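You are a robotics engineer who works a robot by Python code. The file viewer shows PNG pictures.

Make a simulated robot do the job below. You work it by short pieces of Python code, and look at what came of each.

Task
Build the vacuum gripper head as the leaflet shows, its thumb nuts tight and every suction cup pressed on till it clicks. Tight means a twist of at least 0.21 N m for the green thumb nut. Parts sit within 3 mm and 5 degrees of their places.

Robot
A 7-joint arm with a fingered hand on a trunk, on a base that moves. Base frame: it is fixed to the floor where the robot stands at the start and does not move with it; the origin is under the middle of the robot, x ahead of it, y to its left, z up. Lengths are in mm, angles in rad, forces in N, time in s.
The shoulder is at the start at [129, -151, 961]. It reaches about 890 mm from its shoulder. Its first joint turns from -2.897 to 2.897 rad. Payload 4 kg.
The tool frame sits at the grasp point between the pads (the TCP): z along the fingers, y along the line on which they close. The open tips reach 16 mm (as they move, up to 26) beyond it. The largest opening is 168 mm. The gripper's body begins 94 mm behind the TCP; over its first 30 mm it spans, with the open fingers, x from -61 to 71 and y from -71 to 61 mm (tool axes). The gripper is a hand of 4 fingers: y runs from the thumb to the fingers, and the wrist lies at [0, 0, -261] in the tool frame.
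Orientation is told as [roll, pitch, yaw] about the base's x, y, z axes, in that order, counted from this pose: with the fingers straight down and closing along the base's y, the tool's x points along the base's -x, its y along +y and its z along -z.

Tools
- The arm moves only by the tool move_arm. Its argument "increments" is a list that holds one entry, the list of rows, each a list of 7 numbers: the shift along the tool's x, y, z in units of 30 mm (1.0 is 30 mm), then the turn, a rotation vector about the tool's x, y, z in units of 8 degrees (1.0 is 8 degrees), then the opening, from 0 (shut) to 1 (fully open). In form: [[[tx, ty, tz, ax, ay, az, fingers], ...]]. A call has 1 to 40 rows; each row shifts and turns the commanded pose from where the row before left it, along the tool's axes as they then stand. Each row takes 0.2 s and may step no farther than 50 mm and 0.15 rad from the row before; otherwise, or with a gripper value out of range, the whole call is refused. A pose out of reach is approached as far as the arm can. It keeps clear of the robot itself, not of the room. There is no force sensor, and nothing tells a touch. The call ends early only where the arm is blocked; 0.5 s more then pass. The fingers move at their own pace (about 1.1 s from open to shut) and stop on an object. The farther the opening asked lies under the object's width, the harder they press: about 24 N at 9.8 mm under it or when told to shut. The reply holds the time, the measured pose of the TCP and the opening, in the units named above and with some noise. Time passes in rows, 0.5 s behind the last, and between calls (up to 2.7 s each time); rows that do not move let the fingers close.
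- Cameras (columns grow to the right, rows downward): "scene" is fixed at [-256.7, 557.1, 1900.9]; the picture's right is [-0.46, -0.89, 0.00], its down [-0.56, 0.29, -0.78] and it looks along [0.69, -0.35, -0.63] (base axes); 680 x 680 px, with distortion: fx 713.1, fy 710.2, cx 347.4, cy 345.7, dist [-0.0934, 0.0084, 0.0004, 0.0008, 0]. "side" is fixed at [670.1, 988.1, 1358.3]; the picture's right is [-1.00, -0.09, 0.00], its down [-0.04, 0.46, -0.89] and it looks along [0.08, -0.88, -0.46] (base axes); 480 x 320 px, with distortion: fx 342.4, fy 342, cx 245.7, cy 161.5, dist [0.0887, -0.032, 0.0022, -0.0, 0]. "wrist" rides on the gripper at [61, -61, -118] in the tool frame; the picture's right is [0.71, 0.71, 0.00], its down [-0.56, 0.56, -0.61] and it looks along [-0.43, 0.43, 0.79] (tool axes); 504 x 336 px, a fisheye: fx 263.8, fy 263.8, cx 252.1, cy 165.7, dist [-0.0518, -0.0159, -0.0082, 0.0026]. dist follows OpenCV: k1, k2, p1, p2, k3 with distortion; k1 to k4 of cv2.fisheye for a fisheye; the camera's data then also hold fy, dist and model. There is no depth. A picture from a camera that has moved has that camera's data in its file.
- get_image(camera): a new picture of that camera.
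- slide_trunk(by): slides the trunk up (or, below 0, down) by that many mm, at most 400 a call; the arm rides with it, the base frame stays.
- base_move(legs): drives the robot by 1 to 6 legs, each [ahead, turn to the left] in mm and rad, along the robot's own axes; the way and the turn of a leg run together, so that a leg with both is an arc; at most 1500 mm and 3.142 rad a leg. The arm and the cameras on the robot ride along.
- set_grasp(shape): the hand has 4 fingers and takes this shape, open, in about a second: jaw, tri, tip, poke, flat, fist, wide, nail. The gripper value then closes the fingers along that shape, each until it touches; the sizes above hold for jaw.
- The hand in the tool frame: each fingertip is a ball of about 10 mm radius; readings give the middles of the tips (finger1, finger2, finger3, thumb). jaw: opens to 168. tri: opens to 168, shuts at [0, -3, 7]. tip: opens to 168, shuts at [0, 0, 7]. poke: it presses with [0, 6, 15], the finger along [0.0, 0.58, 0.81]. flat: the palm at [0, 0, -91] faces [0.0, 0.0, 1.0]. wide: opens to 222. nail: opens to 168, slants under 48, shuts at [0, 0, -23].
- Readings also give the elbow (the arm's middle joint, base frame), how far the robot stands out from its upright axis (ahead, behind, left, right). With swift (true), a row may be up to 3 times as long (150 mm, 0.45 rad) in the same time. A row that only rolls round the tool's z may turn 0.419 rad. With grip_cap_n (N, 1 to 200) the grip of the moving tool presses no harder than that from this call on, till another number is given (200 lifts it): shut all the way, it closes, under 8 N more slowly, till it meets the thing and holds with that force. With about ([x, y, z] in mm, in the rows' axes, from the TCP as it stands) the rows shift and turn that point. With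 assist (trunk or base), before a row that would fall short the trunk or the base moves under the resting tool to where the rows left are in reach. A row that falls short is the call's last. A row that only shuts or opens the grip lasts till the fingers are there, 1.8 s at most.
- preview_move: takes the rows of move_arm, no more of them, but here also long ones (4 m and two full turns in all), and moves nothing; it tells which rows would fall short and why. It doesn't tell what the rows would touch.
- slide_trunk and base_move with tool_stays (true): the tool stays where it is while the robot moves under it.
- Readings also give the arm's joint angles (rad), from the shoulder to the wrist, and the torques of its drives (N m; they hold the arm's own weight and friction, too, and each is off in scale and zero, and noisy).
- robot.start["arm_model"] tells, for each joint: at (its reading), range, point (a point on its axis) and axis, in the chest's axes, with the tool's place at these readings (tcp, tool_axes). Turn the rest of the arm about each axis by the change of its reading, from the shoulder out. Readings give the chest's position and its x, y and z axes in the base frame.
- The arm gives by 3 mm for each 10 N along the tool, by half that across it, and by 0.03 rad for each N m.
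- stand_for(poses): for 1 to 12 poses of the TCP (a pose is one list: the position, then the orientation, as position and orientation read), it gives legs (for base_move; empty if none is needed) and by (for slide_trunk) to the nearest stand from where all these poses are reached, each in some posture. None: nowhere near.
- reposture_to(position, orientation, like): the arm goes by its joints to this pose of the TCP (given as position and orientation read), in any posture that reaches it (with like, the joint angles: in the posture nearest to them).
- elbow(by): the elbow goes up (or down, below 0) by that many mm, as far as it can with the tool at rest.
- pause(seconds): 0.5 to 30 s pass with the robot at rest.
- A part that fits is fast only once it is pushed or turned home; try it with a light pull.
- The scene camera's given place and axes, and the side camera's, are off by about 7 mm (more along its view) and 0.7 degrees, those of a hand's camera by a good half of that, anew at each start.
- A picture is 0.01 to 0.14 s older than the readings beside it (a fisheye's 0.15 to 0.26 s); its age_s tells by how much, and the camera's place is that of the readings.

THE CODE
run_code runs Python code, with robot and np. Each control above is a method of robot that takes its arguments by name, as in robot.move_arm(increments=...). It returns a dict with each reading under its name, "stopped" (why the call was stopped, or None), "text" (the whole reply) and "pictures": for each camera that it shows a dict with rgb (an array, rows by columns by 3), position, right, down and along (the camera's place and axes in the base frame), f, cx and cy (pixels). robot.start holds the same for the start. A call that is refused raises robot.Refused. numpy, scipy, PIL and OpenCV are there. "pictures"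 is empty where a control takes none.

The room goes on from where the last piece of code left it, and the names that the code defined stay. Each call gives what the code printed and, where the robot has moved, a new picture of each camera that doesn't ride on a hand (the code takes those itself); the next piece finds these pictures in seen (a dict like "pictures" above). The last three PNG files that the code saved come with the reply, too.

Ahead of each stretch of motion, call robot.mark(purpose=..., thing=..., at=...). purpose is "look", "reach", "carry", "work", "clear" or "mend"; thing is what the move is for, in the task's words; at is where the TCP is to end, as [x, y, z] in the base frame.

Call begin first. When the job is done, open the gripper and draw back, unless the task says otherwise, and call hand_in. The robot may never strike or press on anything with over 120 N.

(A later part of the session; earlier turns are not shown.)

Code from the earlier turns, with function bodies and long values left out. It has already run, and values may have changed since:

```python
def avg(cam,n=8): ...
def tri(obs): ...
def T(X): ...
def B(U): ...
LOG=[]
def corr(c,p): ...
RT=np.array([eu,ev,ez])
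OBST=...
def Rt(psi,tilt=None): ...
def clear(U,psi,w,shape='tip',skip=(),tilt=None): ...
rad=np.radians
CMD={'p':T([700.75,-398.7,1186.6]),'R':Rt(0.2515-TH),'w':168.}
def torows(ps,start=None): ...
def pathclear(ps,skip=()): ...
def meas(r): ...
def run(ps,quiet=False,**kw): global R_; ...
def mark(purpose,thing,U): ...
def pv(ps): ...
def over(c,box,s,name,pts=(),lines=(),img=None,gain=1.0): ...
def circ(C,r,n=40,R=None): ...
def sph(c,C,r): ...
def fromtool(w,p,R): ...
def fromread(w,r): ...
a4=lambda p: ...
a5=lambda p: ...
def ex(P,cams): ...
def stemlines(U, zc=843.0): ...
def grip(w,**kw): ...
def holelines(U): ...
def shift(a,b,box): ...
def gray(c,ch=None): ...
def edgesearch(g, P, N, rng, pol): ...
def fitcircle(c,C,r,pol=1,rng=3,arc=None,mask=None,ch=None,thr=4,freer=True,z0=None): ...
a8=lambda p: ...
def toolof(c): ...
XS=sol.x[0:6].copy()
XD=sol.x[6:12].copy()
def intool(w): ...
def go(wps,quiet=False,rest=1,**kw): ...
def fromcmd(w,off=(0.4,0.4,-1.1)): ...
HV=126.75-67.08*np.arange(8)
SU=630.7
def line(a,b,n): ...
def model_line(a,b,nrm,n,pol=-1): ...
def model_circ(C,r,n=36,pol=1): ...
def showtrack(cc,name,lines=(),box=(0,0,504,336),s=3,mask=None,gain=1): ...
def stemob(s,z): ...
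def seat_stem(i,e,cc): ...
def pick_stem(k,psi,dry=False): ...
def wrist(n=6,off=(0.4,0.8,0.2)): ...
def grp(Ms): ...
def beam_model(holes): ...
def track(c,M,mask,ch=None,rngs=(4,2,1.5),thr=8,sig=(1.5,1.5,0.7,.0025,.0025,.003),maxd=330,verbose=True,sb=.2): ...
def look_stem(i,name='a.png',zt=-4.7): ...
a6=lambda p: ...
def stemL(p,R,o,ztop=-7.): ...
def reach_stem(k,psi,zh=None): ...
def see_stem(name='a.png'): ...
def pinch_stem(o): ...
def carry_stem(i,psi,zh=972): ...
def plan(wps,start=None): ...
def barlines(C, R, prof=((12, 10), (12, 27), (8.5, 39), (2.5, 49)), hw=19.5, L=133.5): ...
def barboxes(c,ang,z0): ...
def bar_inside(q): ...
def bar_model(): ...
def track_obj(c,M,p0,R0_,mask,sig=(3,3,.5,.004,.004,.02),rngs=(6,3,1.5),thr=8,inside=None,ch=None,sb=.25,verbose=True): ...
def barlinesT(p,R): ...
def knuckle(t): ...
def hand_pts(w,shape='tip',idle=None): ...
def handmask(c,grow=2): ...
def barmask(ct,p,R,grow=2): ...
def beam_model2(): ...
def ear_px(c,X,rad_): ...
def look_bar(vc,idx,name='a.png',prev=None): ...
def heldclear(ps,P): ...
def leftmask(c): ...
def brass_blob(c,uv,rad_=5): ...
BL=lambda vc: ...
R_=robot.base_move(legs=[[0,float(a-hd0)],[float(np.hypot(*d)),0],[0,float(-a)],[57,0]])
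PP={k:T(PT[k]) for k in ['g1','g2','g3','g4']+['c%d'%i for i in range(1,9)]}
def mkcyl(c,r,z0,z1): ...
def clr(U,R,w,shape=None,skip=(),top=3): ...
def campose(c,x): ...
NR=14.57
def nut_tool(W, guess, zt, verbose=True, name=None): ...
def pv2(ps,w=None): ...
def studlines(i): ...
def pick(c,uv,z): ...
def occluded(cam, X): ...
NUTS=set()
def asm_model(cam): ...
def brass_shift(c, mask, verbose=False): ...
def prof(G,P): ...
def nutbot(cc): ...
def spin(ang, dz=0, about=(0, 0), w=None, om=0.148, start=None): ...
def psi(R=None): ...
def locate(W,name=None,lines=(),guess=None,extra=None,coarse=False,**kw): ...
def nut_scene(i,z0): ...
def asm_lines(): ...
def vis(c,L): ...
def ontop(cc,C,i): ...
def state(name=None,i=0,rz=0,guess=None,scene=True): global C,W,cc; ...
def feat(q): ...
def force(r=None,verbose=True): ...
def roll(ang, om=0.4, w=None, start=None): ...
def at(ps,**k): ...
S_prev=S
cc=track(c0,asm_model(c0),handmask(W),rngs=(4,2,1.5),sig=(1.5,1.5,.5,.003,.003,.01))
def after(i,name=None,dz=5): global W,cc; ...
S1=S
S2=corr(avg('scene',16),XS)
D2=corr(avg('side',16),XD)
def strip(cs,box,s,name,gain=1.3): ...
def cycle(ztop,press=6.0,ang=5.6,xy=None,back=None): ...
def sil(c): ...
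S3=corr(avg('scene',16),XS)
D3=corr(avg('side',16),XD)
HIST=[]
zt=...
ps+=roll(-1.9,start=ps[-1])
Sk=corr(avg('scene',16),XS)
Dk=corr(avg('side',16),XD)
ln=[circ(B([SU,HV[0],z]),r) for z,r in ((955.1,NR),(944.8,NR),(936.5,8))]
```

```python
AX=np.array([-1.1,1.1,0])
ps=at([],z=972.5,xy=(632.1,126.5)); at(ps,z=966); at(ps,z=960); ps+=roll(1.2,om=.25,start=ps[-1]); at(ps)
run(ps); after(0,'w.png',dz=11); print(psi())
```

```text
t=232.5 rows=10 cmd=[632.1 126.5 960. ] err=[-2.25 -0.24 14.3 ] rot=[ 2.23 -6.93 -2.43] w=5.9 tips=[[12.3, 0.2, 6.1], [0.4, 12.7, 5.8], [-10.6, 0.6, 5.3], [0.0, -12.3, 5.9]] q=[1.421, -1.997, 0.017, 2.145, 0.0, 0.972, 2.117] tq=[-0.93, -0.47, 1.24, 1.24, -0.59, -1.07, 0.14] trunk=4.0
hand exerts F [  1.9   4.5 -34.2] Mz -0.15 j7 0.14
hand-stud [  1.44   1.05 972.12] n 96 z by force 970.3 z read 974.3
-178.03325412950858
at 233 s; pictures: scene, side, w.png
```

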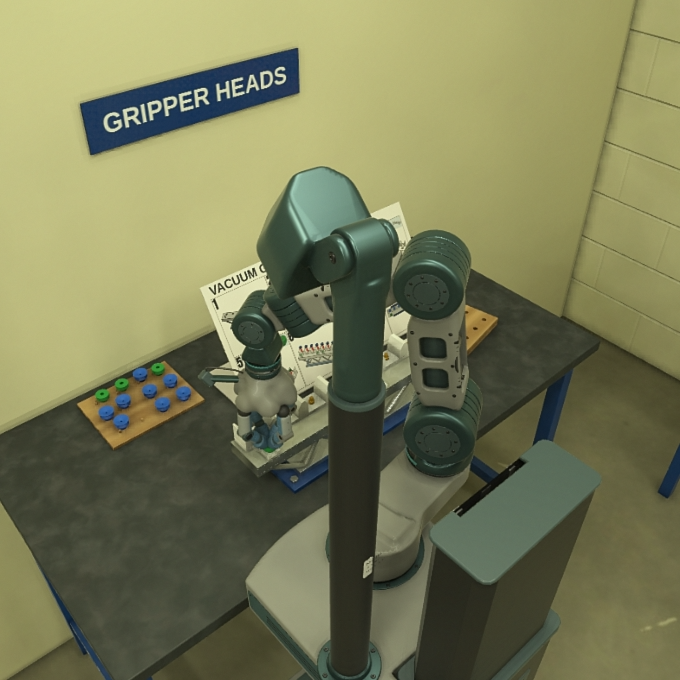

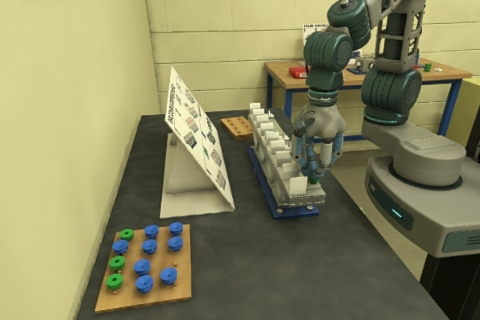

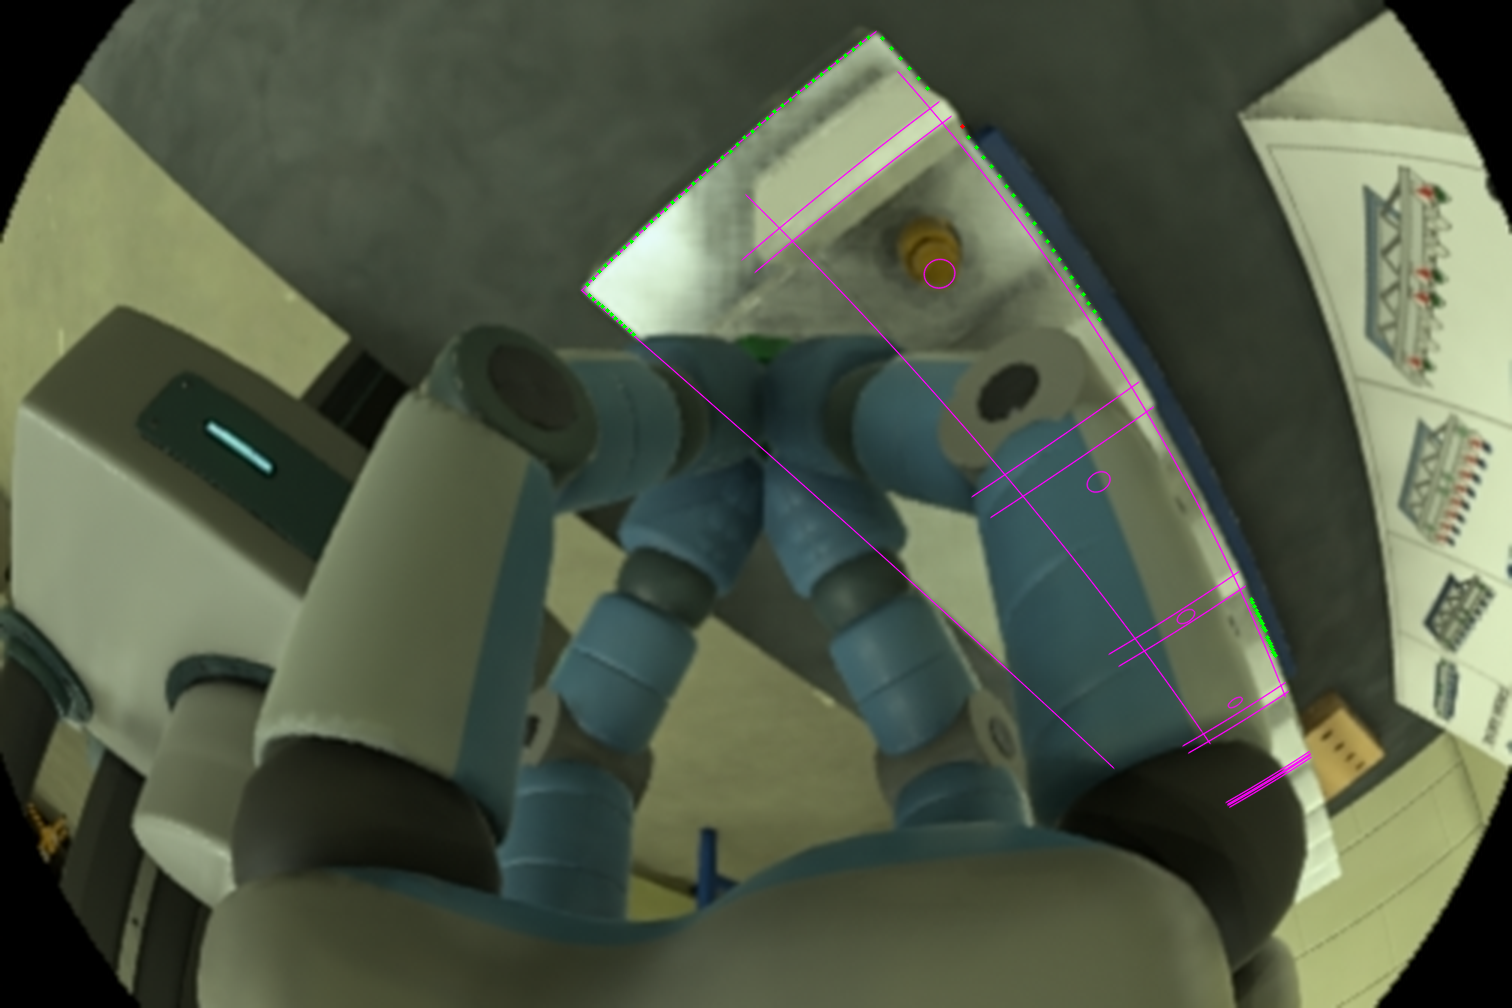

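```python
ps=roll(0.7,om=.36)
run(ps); force(); t0=R_['clock']
r=robot.pause(seconds=0.5); print(r['clock'],r['joint torques'],r['joint angles'],r['fingertips']); R_=r; LOG.append(r)
print(LOG[-2]['text'])
```

```text
t=233.5 rows=2 cmd=[632.1 126.5 960. ] err=[-2.22  0.27 14.4 ] rot=[ 1.18 -9.83 -0.59] w=6.8 tips=[[12.3, 0.2, 6.1], [0.4, 12.7, 5.8], [-11.8, -1.1, 5.2], [-0.3, -11.6, 7.3]] q=[1.534, -2.086, 0.075, 2.077, 0.005, 0.981, 2.789] tq=[-0.88, -0.36, 1.12, 1.2, -0.42, -0.98, 0.17] trunk=4.0
hand exerts F [  2.2   3.8 -34.1] Mz -0.18 j7 0.17
234.0 [-1.55, -0.18, 1.31, 0.69, -0.07, -0.83, 0.08] [1.536, -2.086, 0.075, 2.079, 0.002, 0.976, 2.791] [[13.2, 0.2, 6.5], [-0.4, 12.8, 6.5], [-11.8, -1.1, 5.2], [0.2, -12.7, 5.3]]
clock: 233.5
position: [577.9, 280.8, 974.4]
orientation: [-0.007, 0.007, 2.729]
width: 6.8
shape: jaw
fingertips: [[12.3, 0.2, 6.1], [0.4, 12.7, 5.8], [-11.8, -1.1, 5.2], [-0.3, -11.6, 7.3]]
joint angles: [1.534, -2.086, 0.075, 2.077, 0.005, 0.981, 2.789]
joint torques: [-0.88, -0.36, 1.12, 1.2, -0.42, -0.98, 0.17]
elbow: [400.0, 92.6, 1360.4]
joints allow a turn about the tool's z of: [0.175, -5.76]
trunk travel left (down, up): [-586.0, 4.0]
robot x, y, heading: [255.5, 191.0, 0.26]
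stands out: [449.0, 260.0, 267.0, 267.0]
chest position: [251.8, 194.8, 1103.0]
chest axes: [[0.9669, 0.2552, 0.0015], [-0.2552, 0.9669, 0.0004], [-0.0013, -0.0007, 1.0]]
at 234 s; pictures: scene, side
```

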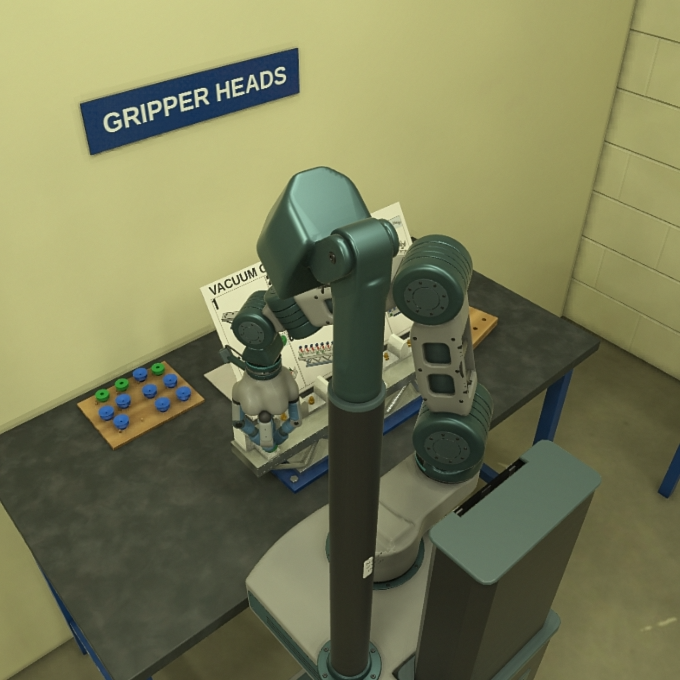

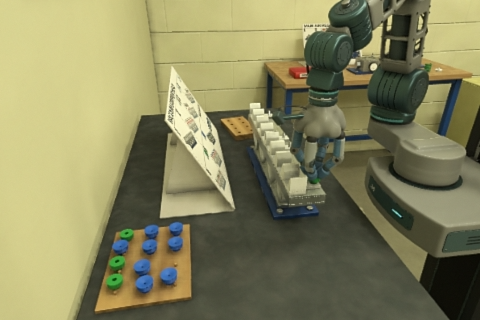

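```python
for a in (22,18,15,0,-15,-18,-22):
    print(a,[clr([SU,HV[0],959.8],Rt(rad(a)),w,skip=('stud0',),top=1)[0][1] for w in (23.2,32)])
ps=at([],z=969); at(ps,z=976.5,xy=(631.7,126.6)); ps+=roll(-rad(195-psi()),w=32,start=ps[-1]); at(ps); at(ps)
run(ps); force(); print(psi())
W=wrist(8); C,g=nut_tool(W,AX[:2],976.6-955.1,name='w0.png'); print('nut rel. true axis (table axes)',CMD['R']@(C-AX))
```

```text
22 [0.4, -1.6]
18 [1.9, 0.3]
15 [3.1, 1.7]
0 [5.7, 3.5]
-15 [3.2, 1.8]
-18 [2.0, 0.3]
-22 [0.5, -1.5]
t=235.7 rows=8 cmd=[631.7 126.6 976.5] err=[-3.98  0.21  0.7 ] rot=[-1.93 -0.52 -1.91] w=32.6 tips=[[25.3, -0.1, 7.1], [0.3, 26.1, 5.9], [-26.2, 0.3, 6.7], [-0.3, -25.2, 5.3]] q=[1.395, -1.984, -0.005, 2.155, 0.003, 0.993, 1.901] tq=[-0.16, 0.02, -7.82, -6.38, -0.12, -0.04, 0.03] trunk=4.0
hand exerts F [-0.2  0.3 -0.4] Mz -0.04 j7 0.03
-165.00000000000003
hole [ 1.28  0.88 21.5 ] 4.49 69 rim (array([ 1.16,  1.01, 21.5 ]), np.float64(14.62), 24)
nut rel. true axis (table axes) [  2.24   0.83 -21.5 ]
at 236 s; pictures: scene, side, w0.png
```

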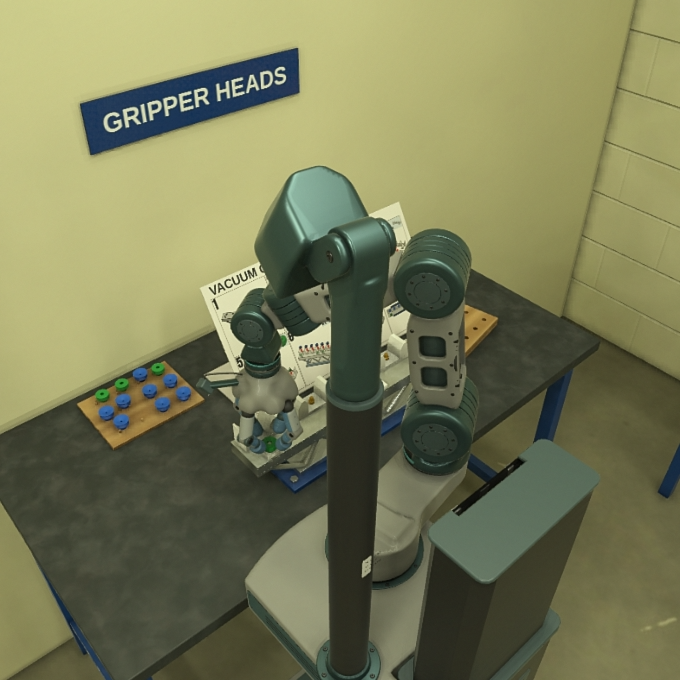

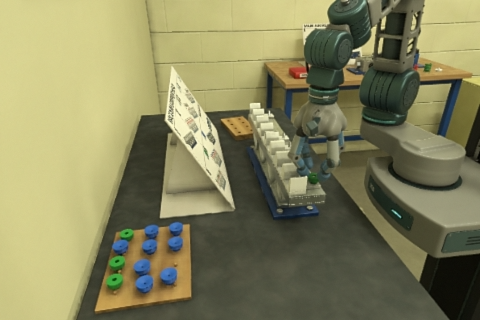

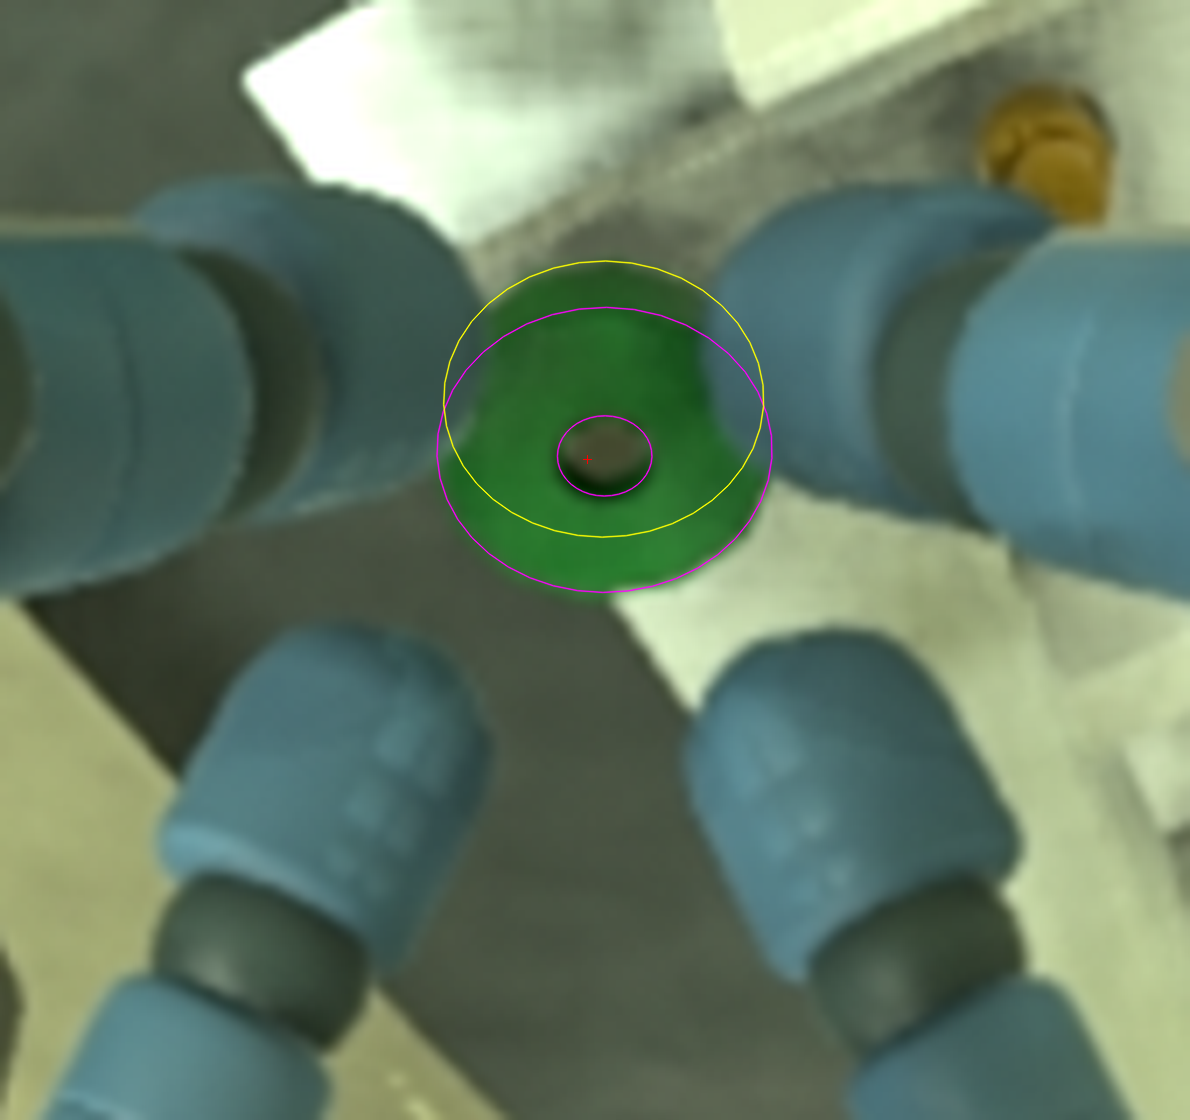

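```python
xy=CMD['p'][:2]+[2.0,0.75]
ps=at([],z=973,xy=xy); at(ps,z=966); at(ps,z=959.6); at(ps)
run(ps); force()
W=wrist(8); C,g=nut_tool(W,AX[:2],959.8-955.1,name='w0.png'); e=CMD['R']@(C-AX); print('nut rel. true axis (table axes)',e)
if np.hypot(*e[:2])<1.6:
    grip(0,grip_cap_n=20); force()
    W=wrist(8); C,g=nut_tool(W,AX[:2],959.8-955.1,name='w1.png')
    ps=roll(rad(30),om=.18); run(ps); force()
    W=wrist(8); C,g=nut_tool(W,AX[:2],959.8-955.1,name='w2.png')
```

```text
t=236.6 rows=4 cmd=[633.7  127.35 959.6 ] err=[-3.87 -0.37 -0.2 ] rot=[-2.19  0.45 -1.91] w=32.6 tips=[[25.3, -0.1, 7.1], [0.3, 26.1, 5.9], [-26.2, 0.3, 6.7], [-0.3, -25.2, 5.3]] q=[1.391, -1.977, 0.031, 2.18, 0.003, 0.932, 1.902] tq=[0.04, -0.32, -8.58, -6.05, -0.02, -0.11, -0.06] trunk=4.0
hand exerts F [ 0.3 -0.2  0.2] Mz 0.049 j7 -0.06
hole [ 0.26 -0.21  4.7 ] 4.27 72 rim (array([ 0.26, -0.36,  4.7 ]), np.float64(14.3), 14)
nut rel. true axis (table axes) [ 0.98  1.62 -4.7 ]
at 237 s; pictures: scene, side, w0.png
```

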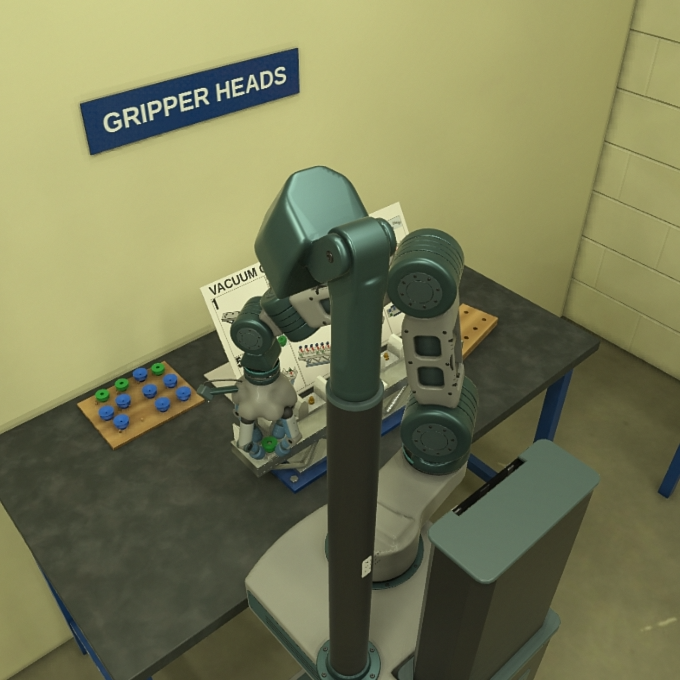

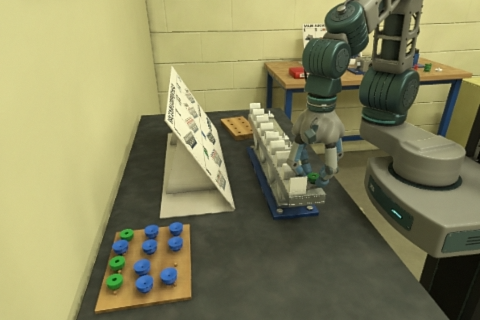

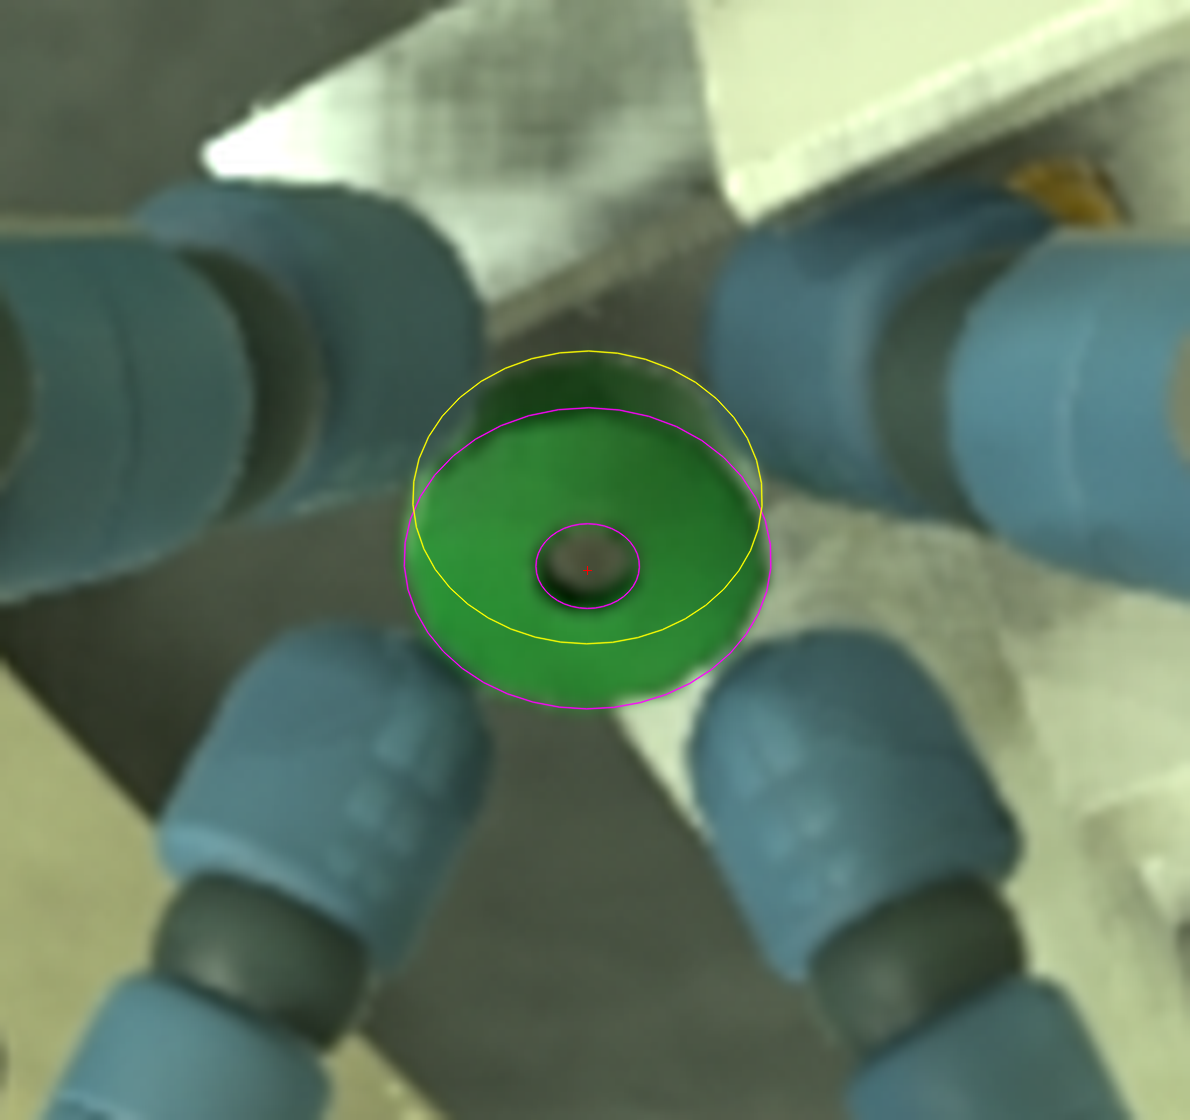

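```python
grip(0,grip_cap_n=20); force()
W=wrist(8); C,g=nut_tool(W,AX[:2],959.8-955.1,name='w1.png')
ps=roll(rad(30),om=.18); print(len(ps)); run(ps); force()
W=wrist(8); C,g=nut_tool(W,AX[:2],959.8-955.1,name='w2.png')
```

```text
t=237.6 rows=1 cmd=[633.7  127.35 959.6 ] err=[-4.06 -0.31 -0.7 ] rot=[-1.93 -0.51 -6.91] w=26.0 tips=[[19.6, 0.6, 5.7], [0.1, 21.1, 5.9], [-21.5, 0.8, 7.6], [0.3, -20.6, 5.9]] q=[1.391, -1.979, 0.031, 2.18, 0.003, 0.93, 1.904] tq=[-0.36, -0.05, -8.43, -6.49, 0.0, 0.0, -0.07] trunk=4.0
hand exerts F [ 0.1 -0.4  0.9] Mz 0.06 j7 -0.07
hole [-1.06  1.16  4.7 ] 4.36 64 rim None
4
t=238.9 rows=4 cmd=[633.7  127.35 959.6 ] err=[-2.75 -0.04 -0.8 ] rot=[-5.54  2.5   5.51] w=26.3 tips=[[19.6, 0.6, 5.7], [0.1, 21.1, 5.9], [-20.9, 0.1, 6.1], [0.0, -19.4, 4.6]] q=[1.484, -2.047, 0.086, 2.119, 0.005, 0.942, 2.393] tq=[-0.76, -0.22, -9.91, -7.7, -0.24, -0.25, 0.45] trunk=4.0
hand exerts F [-0.5  2.6  3.2] Mz -0.46 j7 0.45
hole [-1.23  1.48  4.7 ] 4.59 62 rim None
at 239 s; pictures: scene, side, w1.png, w2.png
```

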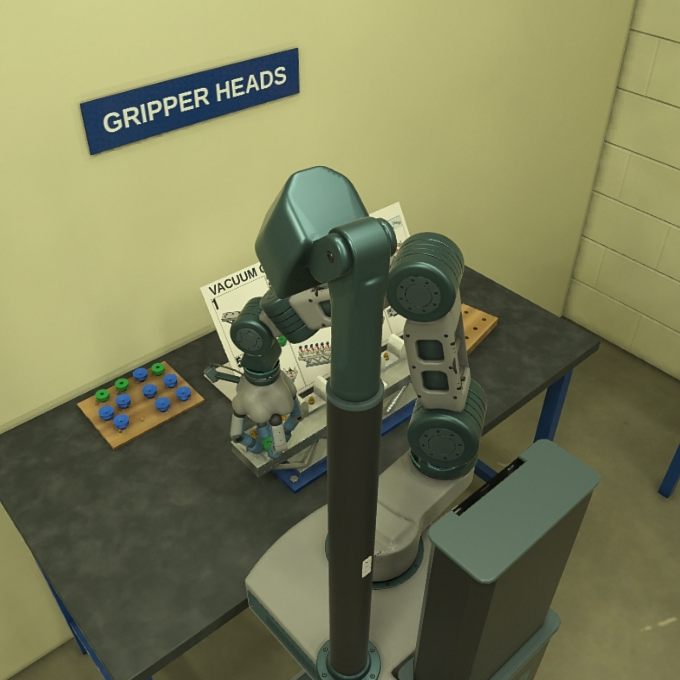

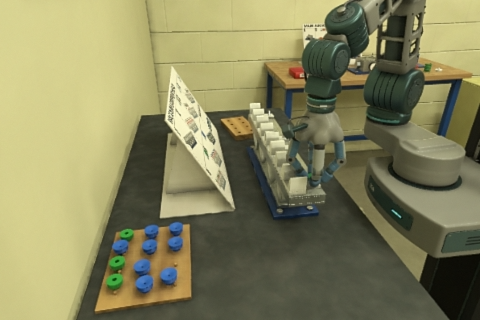

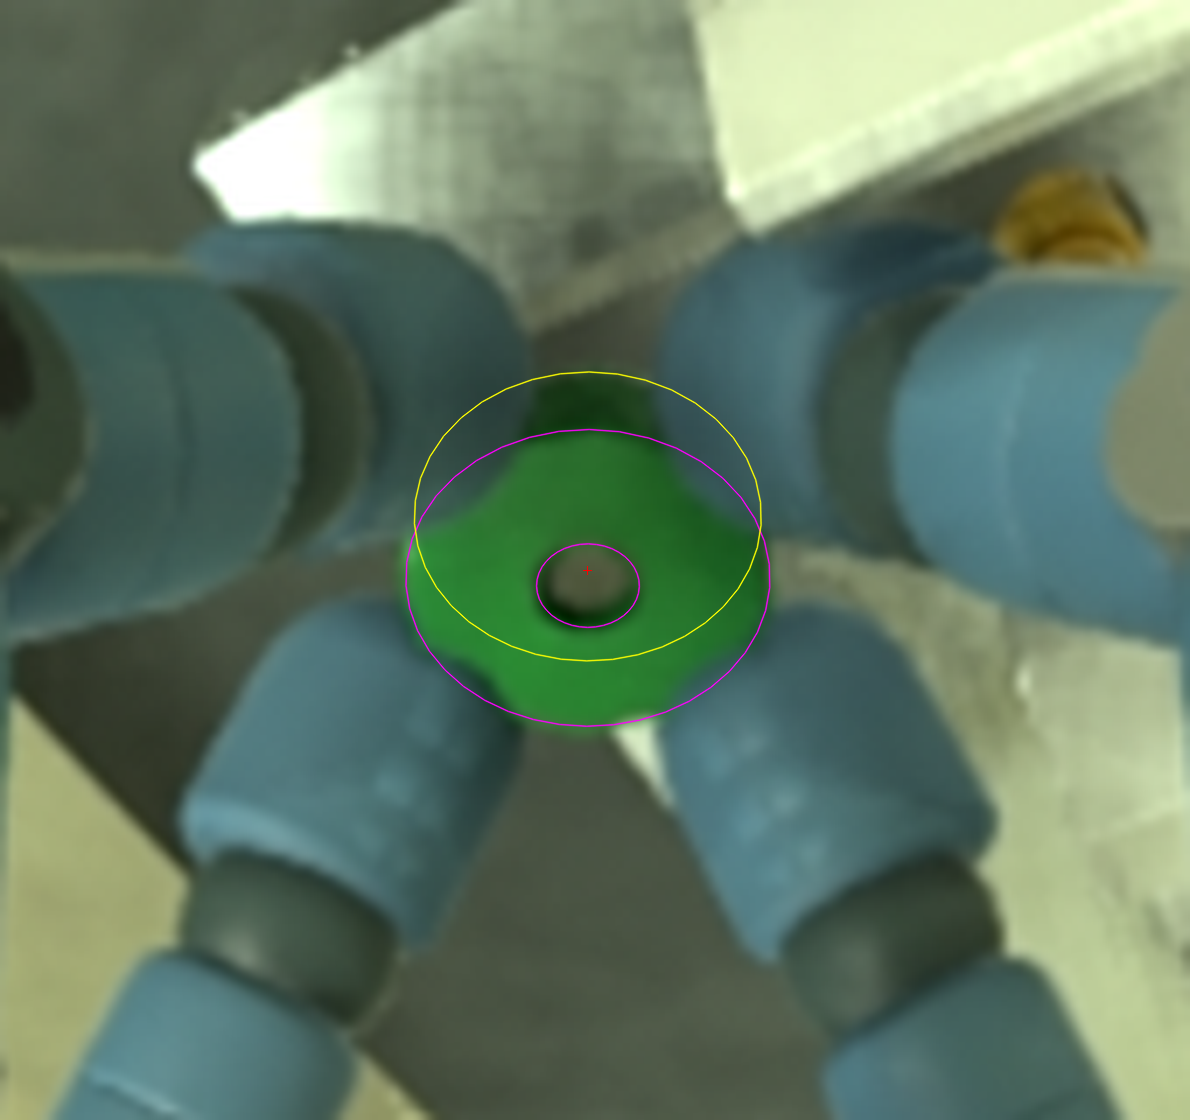

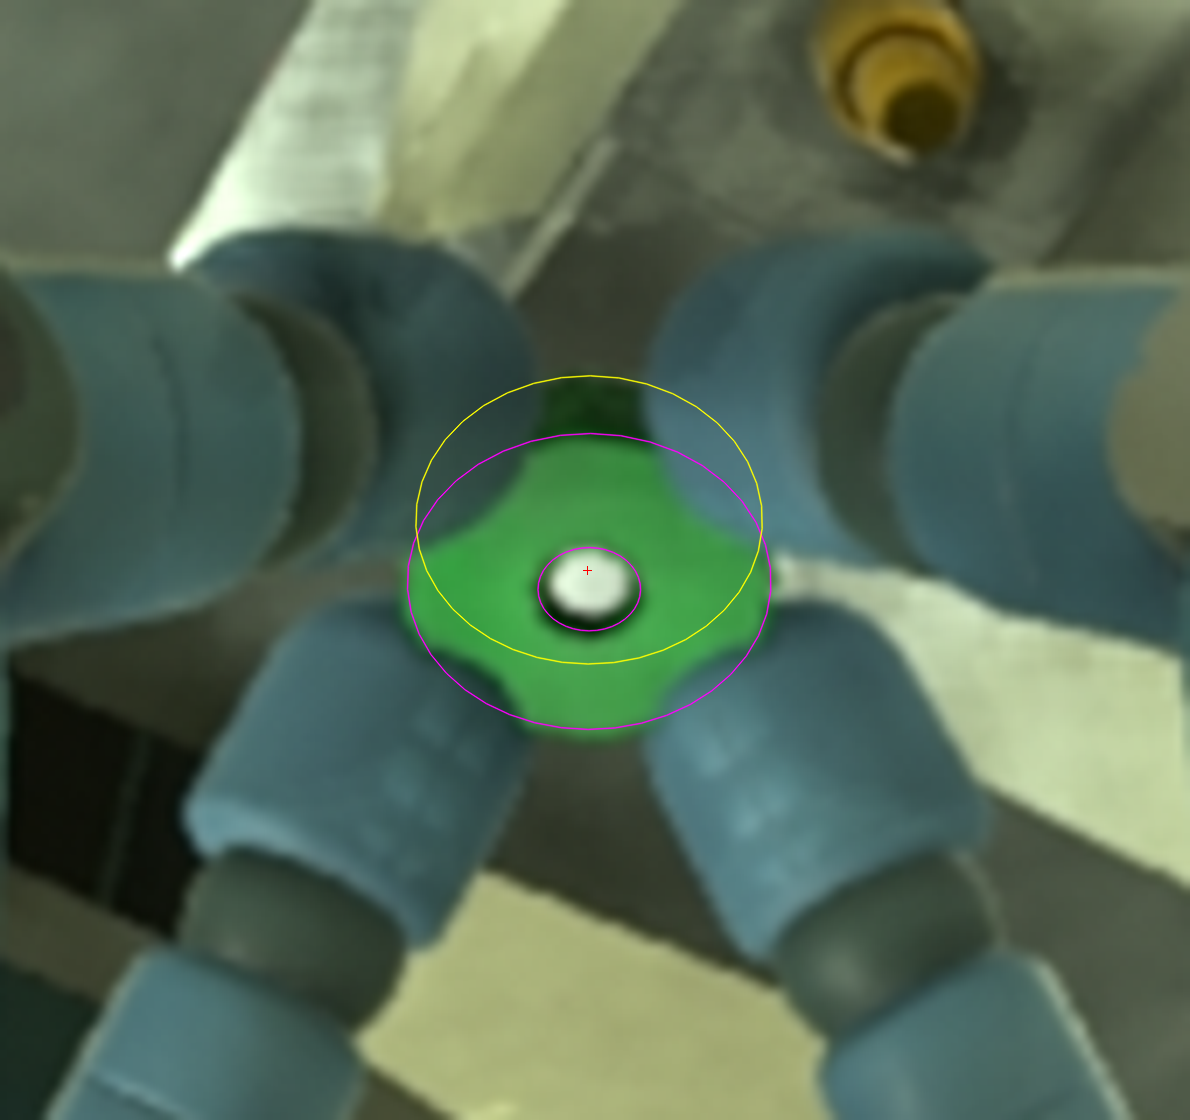

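```python
NUTS.add(0); OBST['nut0']=mkcyl((SU,HV[0]),NR,936,955.1)
S=corr(avg('scene',16),XS); D=corr(avg('side',16),XD)
for nm,a,b in (('g1',(85+138/12-.46,370+392/12-.46),(90+250/10-.45,215+765/10-.45)),('g2',(85+385/12-.46,370+268/12-.46),(90+295/10-.45,215+563/10-.45)),('c6',(85+422/12-.46,370+725/12-.46),(90+850/10-.45,215+690/10-.45))):
    X=tri([(S,np.array(a)),(D,np.array(b))]); p=T(X[0]); d=p[:2]-PP[nm][:2]; print(nm,p,np.hypot(*d).round(1),np.degrees(np.arctan2(d[1],d[0])).round(),X[1])
over(S,(70,355,210,455),10,'s.png',gain=1.3)
over(D,(90,215,200,320),10,'d.png',gain=1.3)
def Rtilt(psi_deg,tilt_deg,dir_deg):
    # wrist displaced towards dir
    a=rad(dir_deg); return Rt(rad(psi_deg),np.array([-np.sin(a),np.cos(a),0])*rad(tilt_deg))
print(Rtilt(-45,10,180)[:,2])
for k,angs in (('g1',(-45,-41,-38,-35)),('g2',(-52,-48,-45,-41)),('g3',(-57,-54,-51,-48))):
    for tl in (7,10):
        for a in angs:
            R=Rtilt(a,tl,180); U=np.r_[PP[k][:2],841.]-R@[0,0,6.3]
            print(k,tl,a,clr(U,R,35,skip=(k,'tray')+(('g1',) if k!='g1' else ()),top=3))
```

```text
g1 [1067.28  278.32  830.86] 17.5 97.0 [array([ 0.03, -0.22]), array([0.13, 0.22])]
g2 [1067.04  228.4   831.75] 17.7 109.0 [array([ 0.04, -0.36]), array([0.21, 0.33])]
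c6 [957.19 279.37 830.5 ] 14.6 133.0 [array([-0.06,  0.3 ]), array([-0.16, -0.28])]
[ 0.17 -0.   -0.98]
g1 7 -45 [('c2', -2.9), ('c1', 5.5), ('g2', 5.9)]
g1 7 -41 [('c2', -1.3), ('c1', 3.5), ('g2', 7.9)]
g1 7 -38 [('c2', -0.0), ('c1', 2.2), ('g2', 6.8)]
g1 7 -35 [('c1', 1.0), ('c2', 1.3), ('g2', 5.3)]
g1 10 -45 [('c2', -4.1), ('c1', 4.6), ('g2', 5.9)]
g1 10 -41 [('c2', -2.3), ('c1', 2.6), ('g2', 7.9)]
g1 10 -38 [('c2', -0.8), ('c1', 1.2), ('g2', 6.9)]
g1 10 -35 [('c1', 0.0), ('c2', 0.8), ('g2', 5.4)]
g2 7 -52 [('c5', 0.4), ('c2', 3.5), ('c3', 7.5)]
g2 7 -48 [('c2', 1.6), ('c5', 2.6), ('c3', 8.4)]
g2 7 -45 [('c2', 0.2), ('c5', 4.1), ('c3', 9.3)]
g2 7 -41 [('c2', -1.4), ('c5', 3.5), ('c3', 10.8)]
g2 10 -52 [('c5', 0.4), ('c2', 2.6), ('c3', 5.5)]
g2 10 -48 [('c2', 0.6), ('c5', 2.4), ('c3', 6.5)]
g2 10 -45 [('c2', -0.8), ('c5', 4.0), ('c3', 7.5)]
g2 10 -41 [('c2', -2.5), ('c5', 3.5), ('c3', 9.0)]
g3 7 -57 [('c5', 0.0), ('c4', 5.5), ('c3', 13.8)]
g3 7 -54 [('c5', 0.9), ('c4', 7.1), ('c3', 13.1)]
g3 7 -51 [('c5', -0.7), ('c4', 8.7), ('c3', 12.4)]
g3 7 -48 [('c5', -2.2), ('c4', 10.3), ('c3', 12.0)]
g3 10 -57 [('c5', -0.0), ('c4', 5.3), ('c3', 12.3)]
g3 10 -54 [('c5', 0.8), ('c4', 6.9), ('c3', 11.5)]
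g3 10 -51 [('c5', -0.8), ('c4', 8.5), ('c3', 10.9)]
g3 10 -48 [('c5', -2.3), ('c4', 10.1), ('c3', 10.5)]
at 239 s; pictures: s.png, d.png
```

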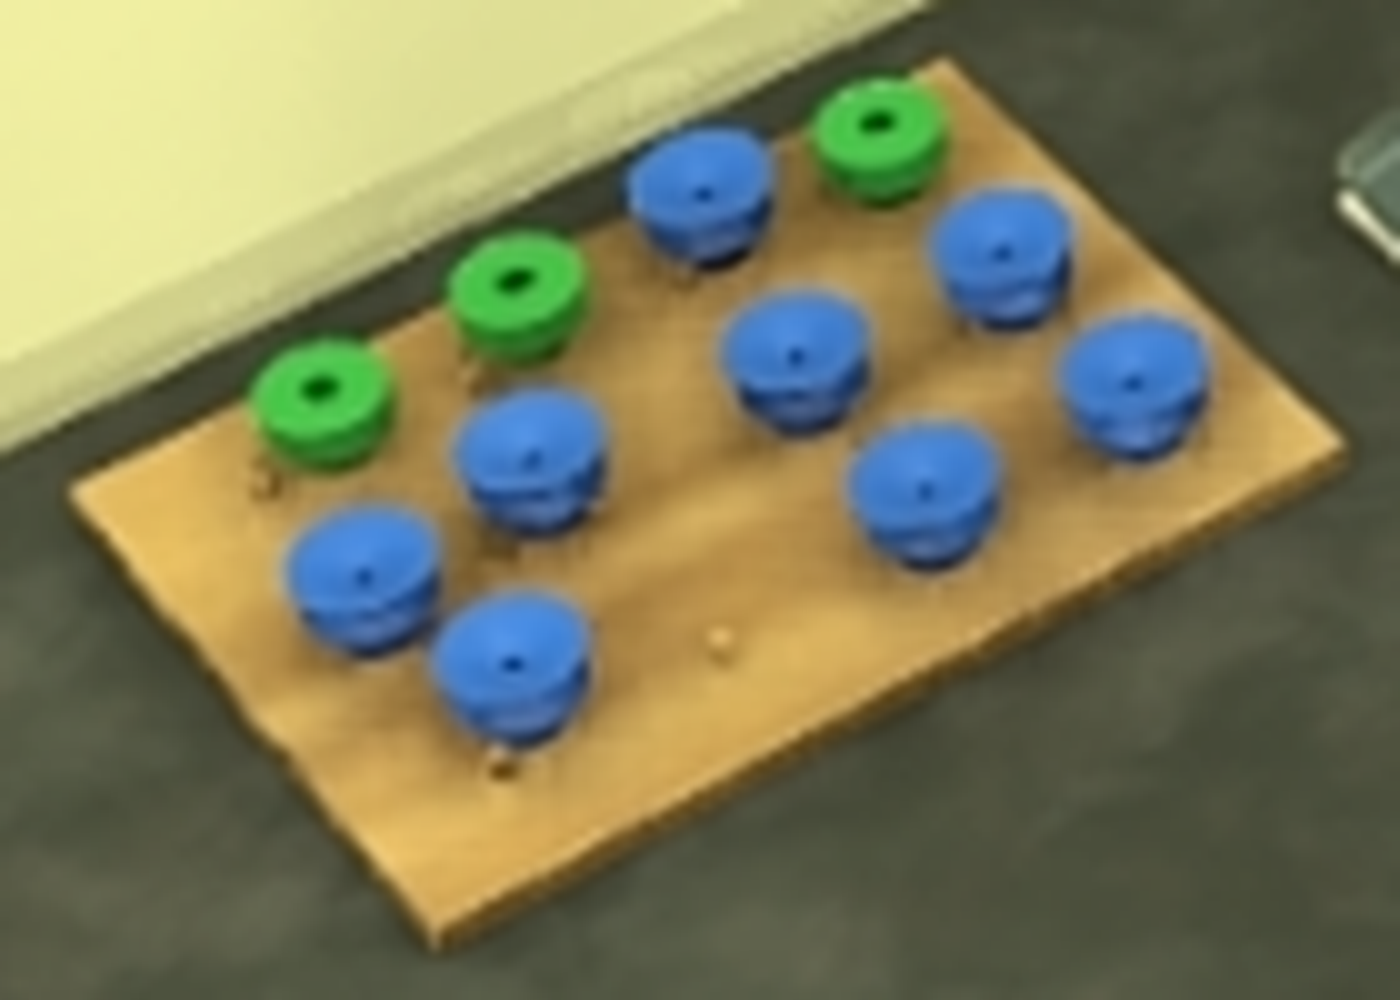

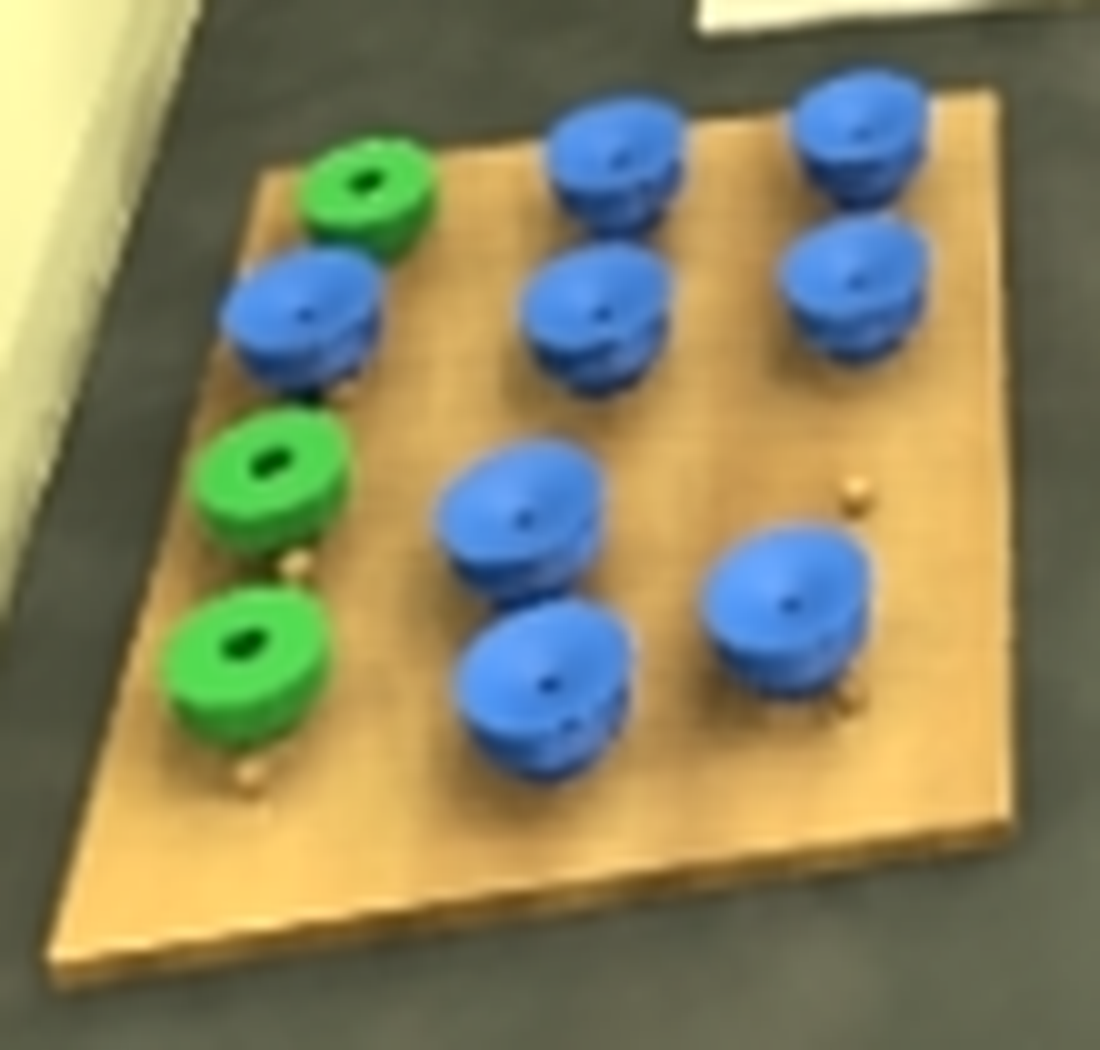

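```python
def nutpose(k,a,tl,dz=0):
    R=Rtilt(a,tl,180); return np.r_[PP[k][:2],841.+dz]-R@np.array([AX[0],AX[1],6.3]),R
def to_tray(U,R,w,first):
    p0=CMD['p']; a0=psi(); a1=psi(R); d=(a1-a0)%360
    return first+[dict(p=[760,200,1035],R=Rt(rad(a0+d*.42)),b=70,om=.148,w=w),dict(p=[U[0]-45,U[1]-5,U[2]+65],R=R,b=45,om=.148),dict(p=U,R=R,om=.148)]
for tl in (7,9,11):
    U,R=nutpose('g1',-35,tl); Uh=U+[0,0,28]
    wps=to_tray(Uh,R,35,[dict(p=CMD['p']+[0,0,.1],w=33),dict(p=CMD['p']+[0,0,45],b=18,v=25)])
    ps=plan(wps); ps2=ps+[dict(ps[-1],p=U+[1,2,-1])]
    print(tl,len(ps),pathclear(ps[4:],skip=('stud0','nut0')),clr(U,R,35,skip=('g1','c1','c2','g2','tray'),top=2),robot.preview_move(increments=[torows(ps2)])['text'][:250])
for i in (3,4,7):
    for a in (-15,0,15,30,45,60,75):
        dl=a+35; R=Rtilt(a,9,180+dl); out=[]
        for zt in (963.5,960):
            U=np.array([SU,HV[i],zt-3.6])-R@np.array([0,0,6.3]); out+=[clr(U,R,w,skip=('stud%d'%i,),top=1)[0][1] for w in(23.2,33)]
        if i==3: print(i,a,out)
```

```text
7 25 (13.1, 'c2', 20) [('wall', 14.1), ('c3', 32.6)] every row is in reach
fingertips at the last pose, as now bent (base frame): [[948.0, 526.0, 838.0], [974.0, 539.0, 842.0], [986.0, 512.0, 842.0], [960.0, 501.0, 840.0]]
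9 25 (12.6, 'c2', 20) [('wall', 16.1), ('c3', 31.6)] every row is in reach
fingertips at the last pose, as now bent (base frame): [[948.0, 527.0, 837.0], [974.0, 539.0, 842.0], [986.0, 512.0, 843.0], [959.0, 501.0, 839.0]]
11 25 (12.2, 'c2', 20) [('wall', 18.2), ('c3', 30.6)] every row is in reach
fingertips at the last pose, as now bent (base frame): [[949.0, 526.0, 837.0], [974.0, 539.0, 842.0], [986.0, 512.0, 844.0], [960.0, 500.0, 839.0]]
3 -15 [5.8, 3.9, 4.7, 2.6]
3 0 [10.5, 8.6, 7.3, 6.6]
3 15 [6.2, 4.4, 5.2, 3.1]
3 30 [1.9, -0.6, 0.3, -2.1]
3 45 [-3.2, -6.8, -6.4, -7.7]
3 60 [-1.2, -3.9, -2.5, -5.5]
3 75 [3.6, 2.0, 2.2, 1.0]
at 239 s; pictures: scene, side
```

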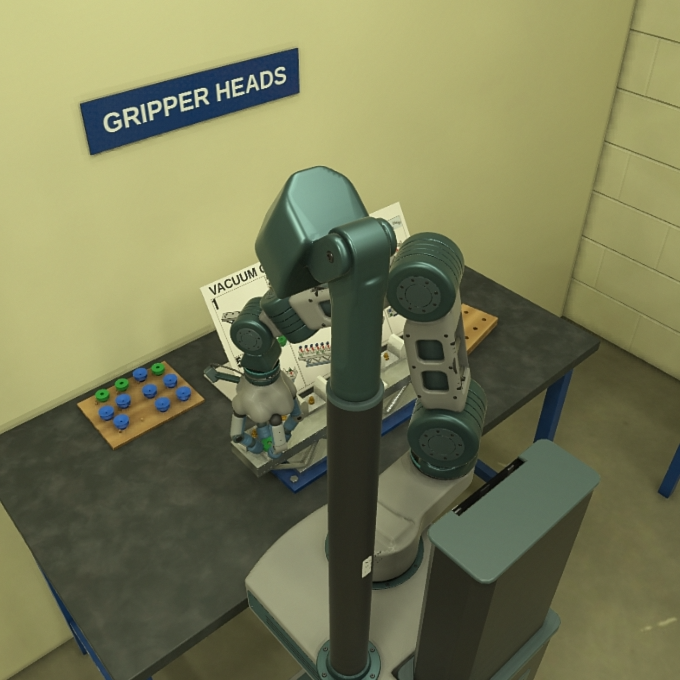

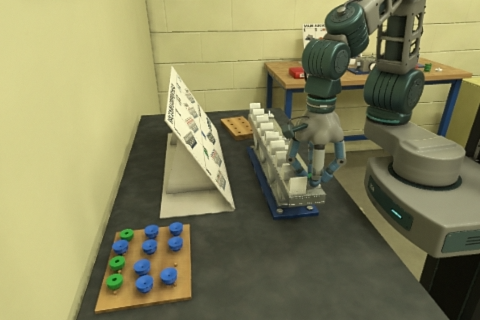

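```python
TOFF=np.array([0.6,-2.1,0.1])   # true axis minus CMD at the tray
mark('clear','green thumb nut',[SU,HV[0],1000])
ps=at([],w=33); at(ps,z=961)
run(ps,quiet=True)
U,R=nutpose('g1',-35,8); Uh=U+[0,0,28]-TOFF
mark('reach','green thumb nut',U)
ps=plan(to_tray(Uh,R,36,[dict(p=CMD['p']+[0,0,45],b=18,v=25)])); at(ps); at(ps)
print(pathclear(ps,skip=('stud0','nut0')))
run(ps); force()
def nut_tray(k,name=None):
    # offset of a standing nut from the hand's grip centre, table axes
    global W
    W=wrist(8,off=tuple(TOFF-CMD['R']@AX)); m=handmask(W,1)
    f=fitcircle(W,B([*PP[k][:2],844.6]),4.1,pol=1,rng=8,ch=(0,1,0),freer=False); f=fitcircle(W,f['C'],4.1,pol=1,rng=2,ch=(0,1,0))
    g=fitcircle(W,f['C'],NR,pol=1,rng=3,ch=(1,-.8,0),mask=m,arc=[(0,180)])
    p,Rr=toolof(W); ctr=T(p)+RT@Rr@(AX+[0,0,6.3]); e=T(f['C'])-ctr
    print('hole r',round(f['r'],2),f['n'],'rim',None if g is None else (np.round(T(g['C']-f['C']),2),round(g['r'],2),g['n']),'nut - grip centre',e)
    if name:
        sh=T(f['C'])-np.r_[PP[k][:2],844.6]
        over(W,(140,50,370,260),5,name,lines=[circ(f['C'],NR),circ(f['C'],4.1)]+[circ(B(np.r_[p_[:2],844.6 if n[0]=='g' else 848]+sh),NR if n[0]=='g' else 16) for n,p_ in PP.items() if n in OBST and n!=k]+[B(line((1135,50,818),(1135,400,818),50)+sh)],gain=1.3)
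    return e
e=nut_tray('g1','w.png')
```

```text
(4.7, 'barL', 0)
t=245.6 rows=26 cmd=[1066.35  262.77  874.93] err=[-2.23 -3.55 -0.13] rot=[ 0.02 -0.93 -4.17] w=37.1 tips=[[27.3, -0.3, 5.9], [0.4, 26.3, 5.4], [-26.6, 0.4, 6.1], [0.1, -27.4, 5.9]] q=[0.251, -0.59, 1.169, 0.656, 0.122, 1.182, -0.728] tq=[-0.23, -0.46, -19.43, -6.98, 0.12, -0.25, 0.02] trunk=4.0
hand exerts F [ 0.7  0.1 -0.2] Mz -0.043 j7 0.02
hole r 4.12 72 rim (array([ 0.78, -0.1 ,  0.  ]), np.float64(13.94), 22) nut - grip centre [  1.14  -0.5  -24.19]
at 246 s; pictures: scene, side, w.png
```

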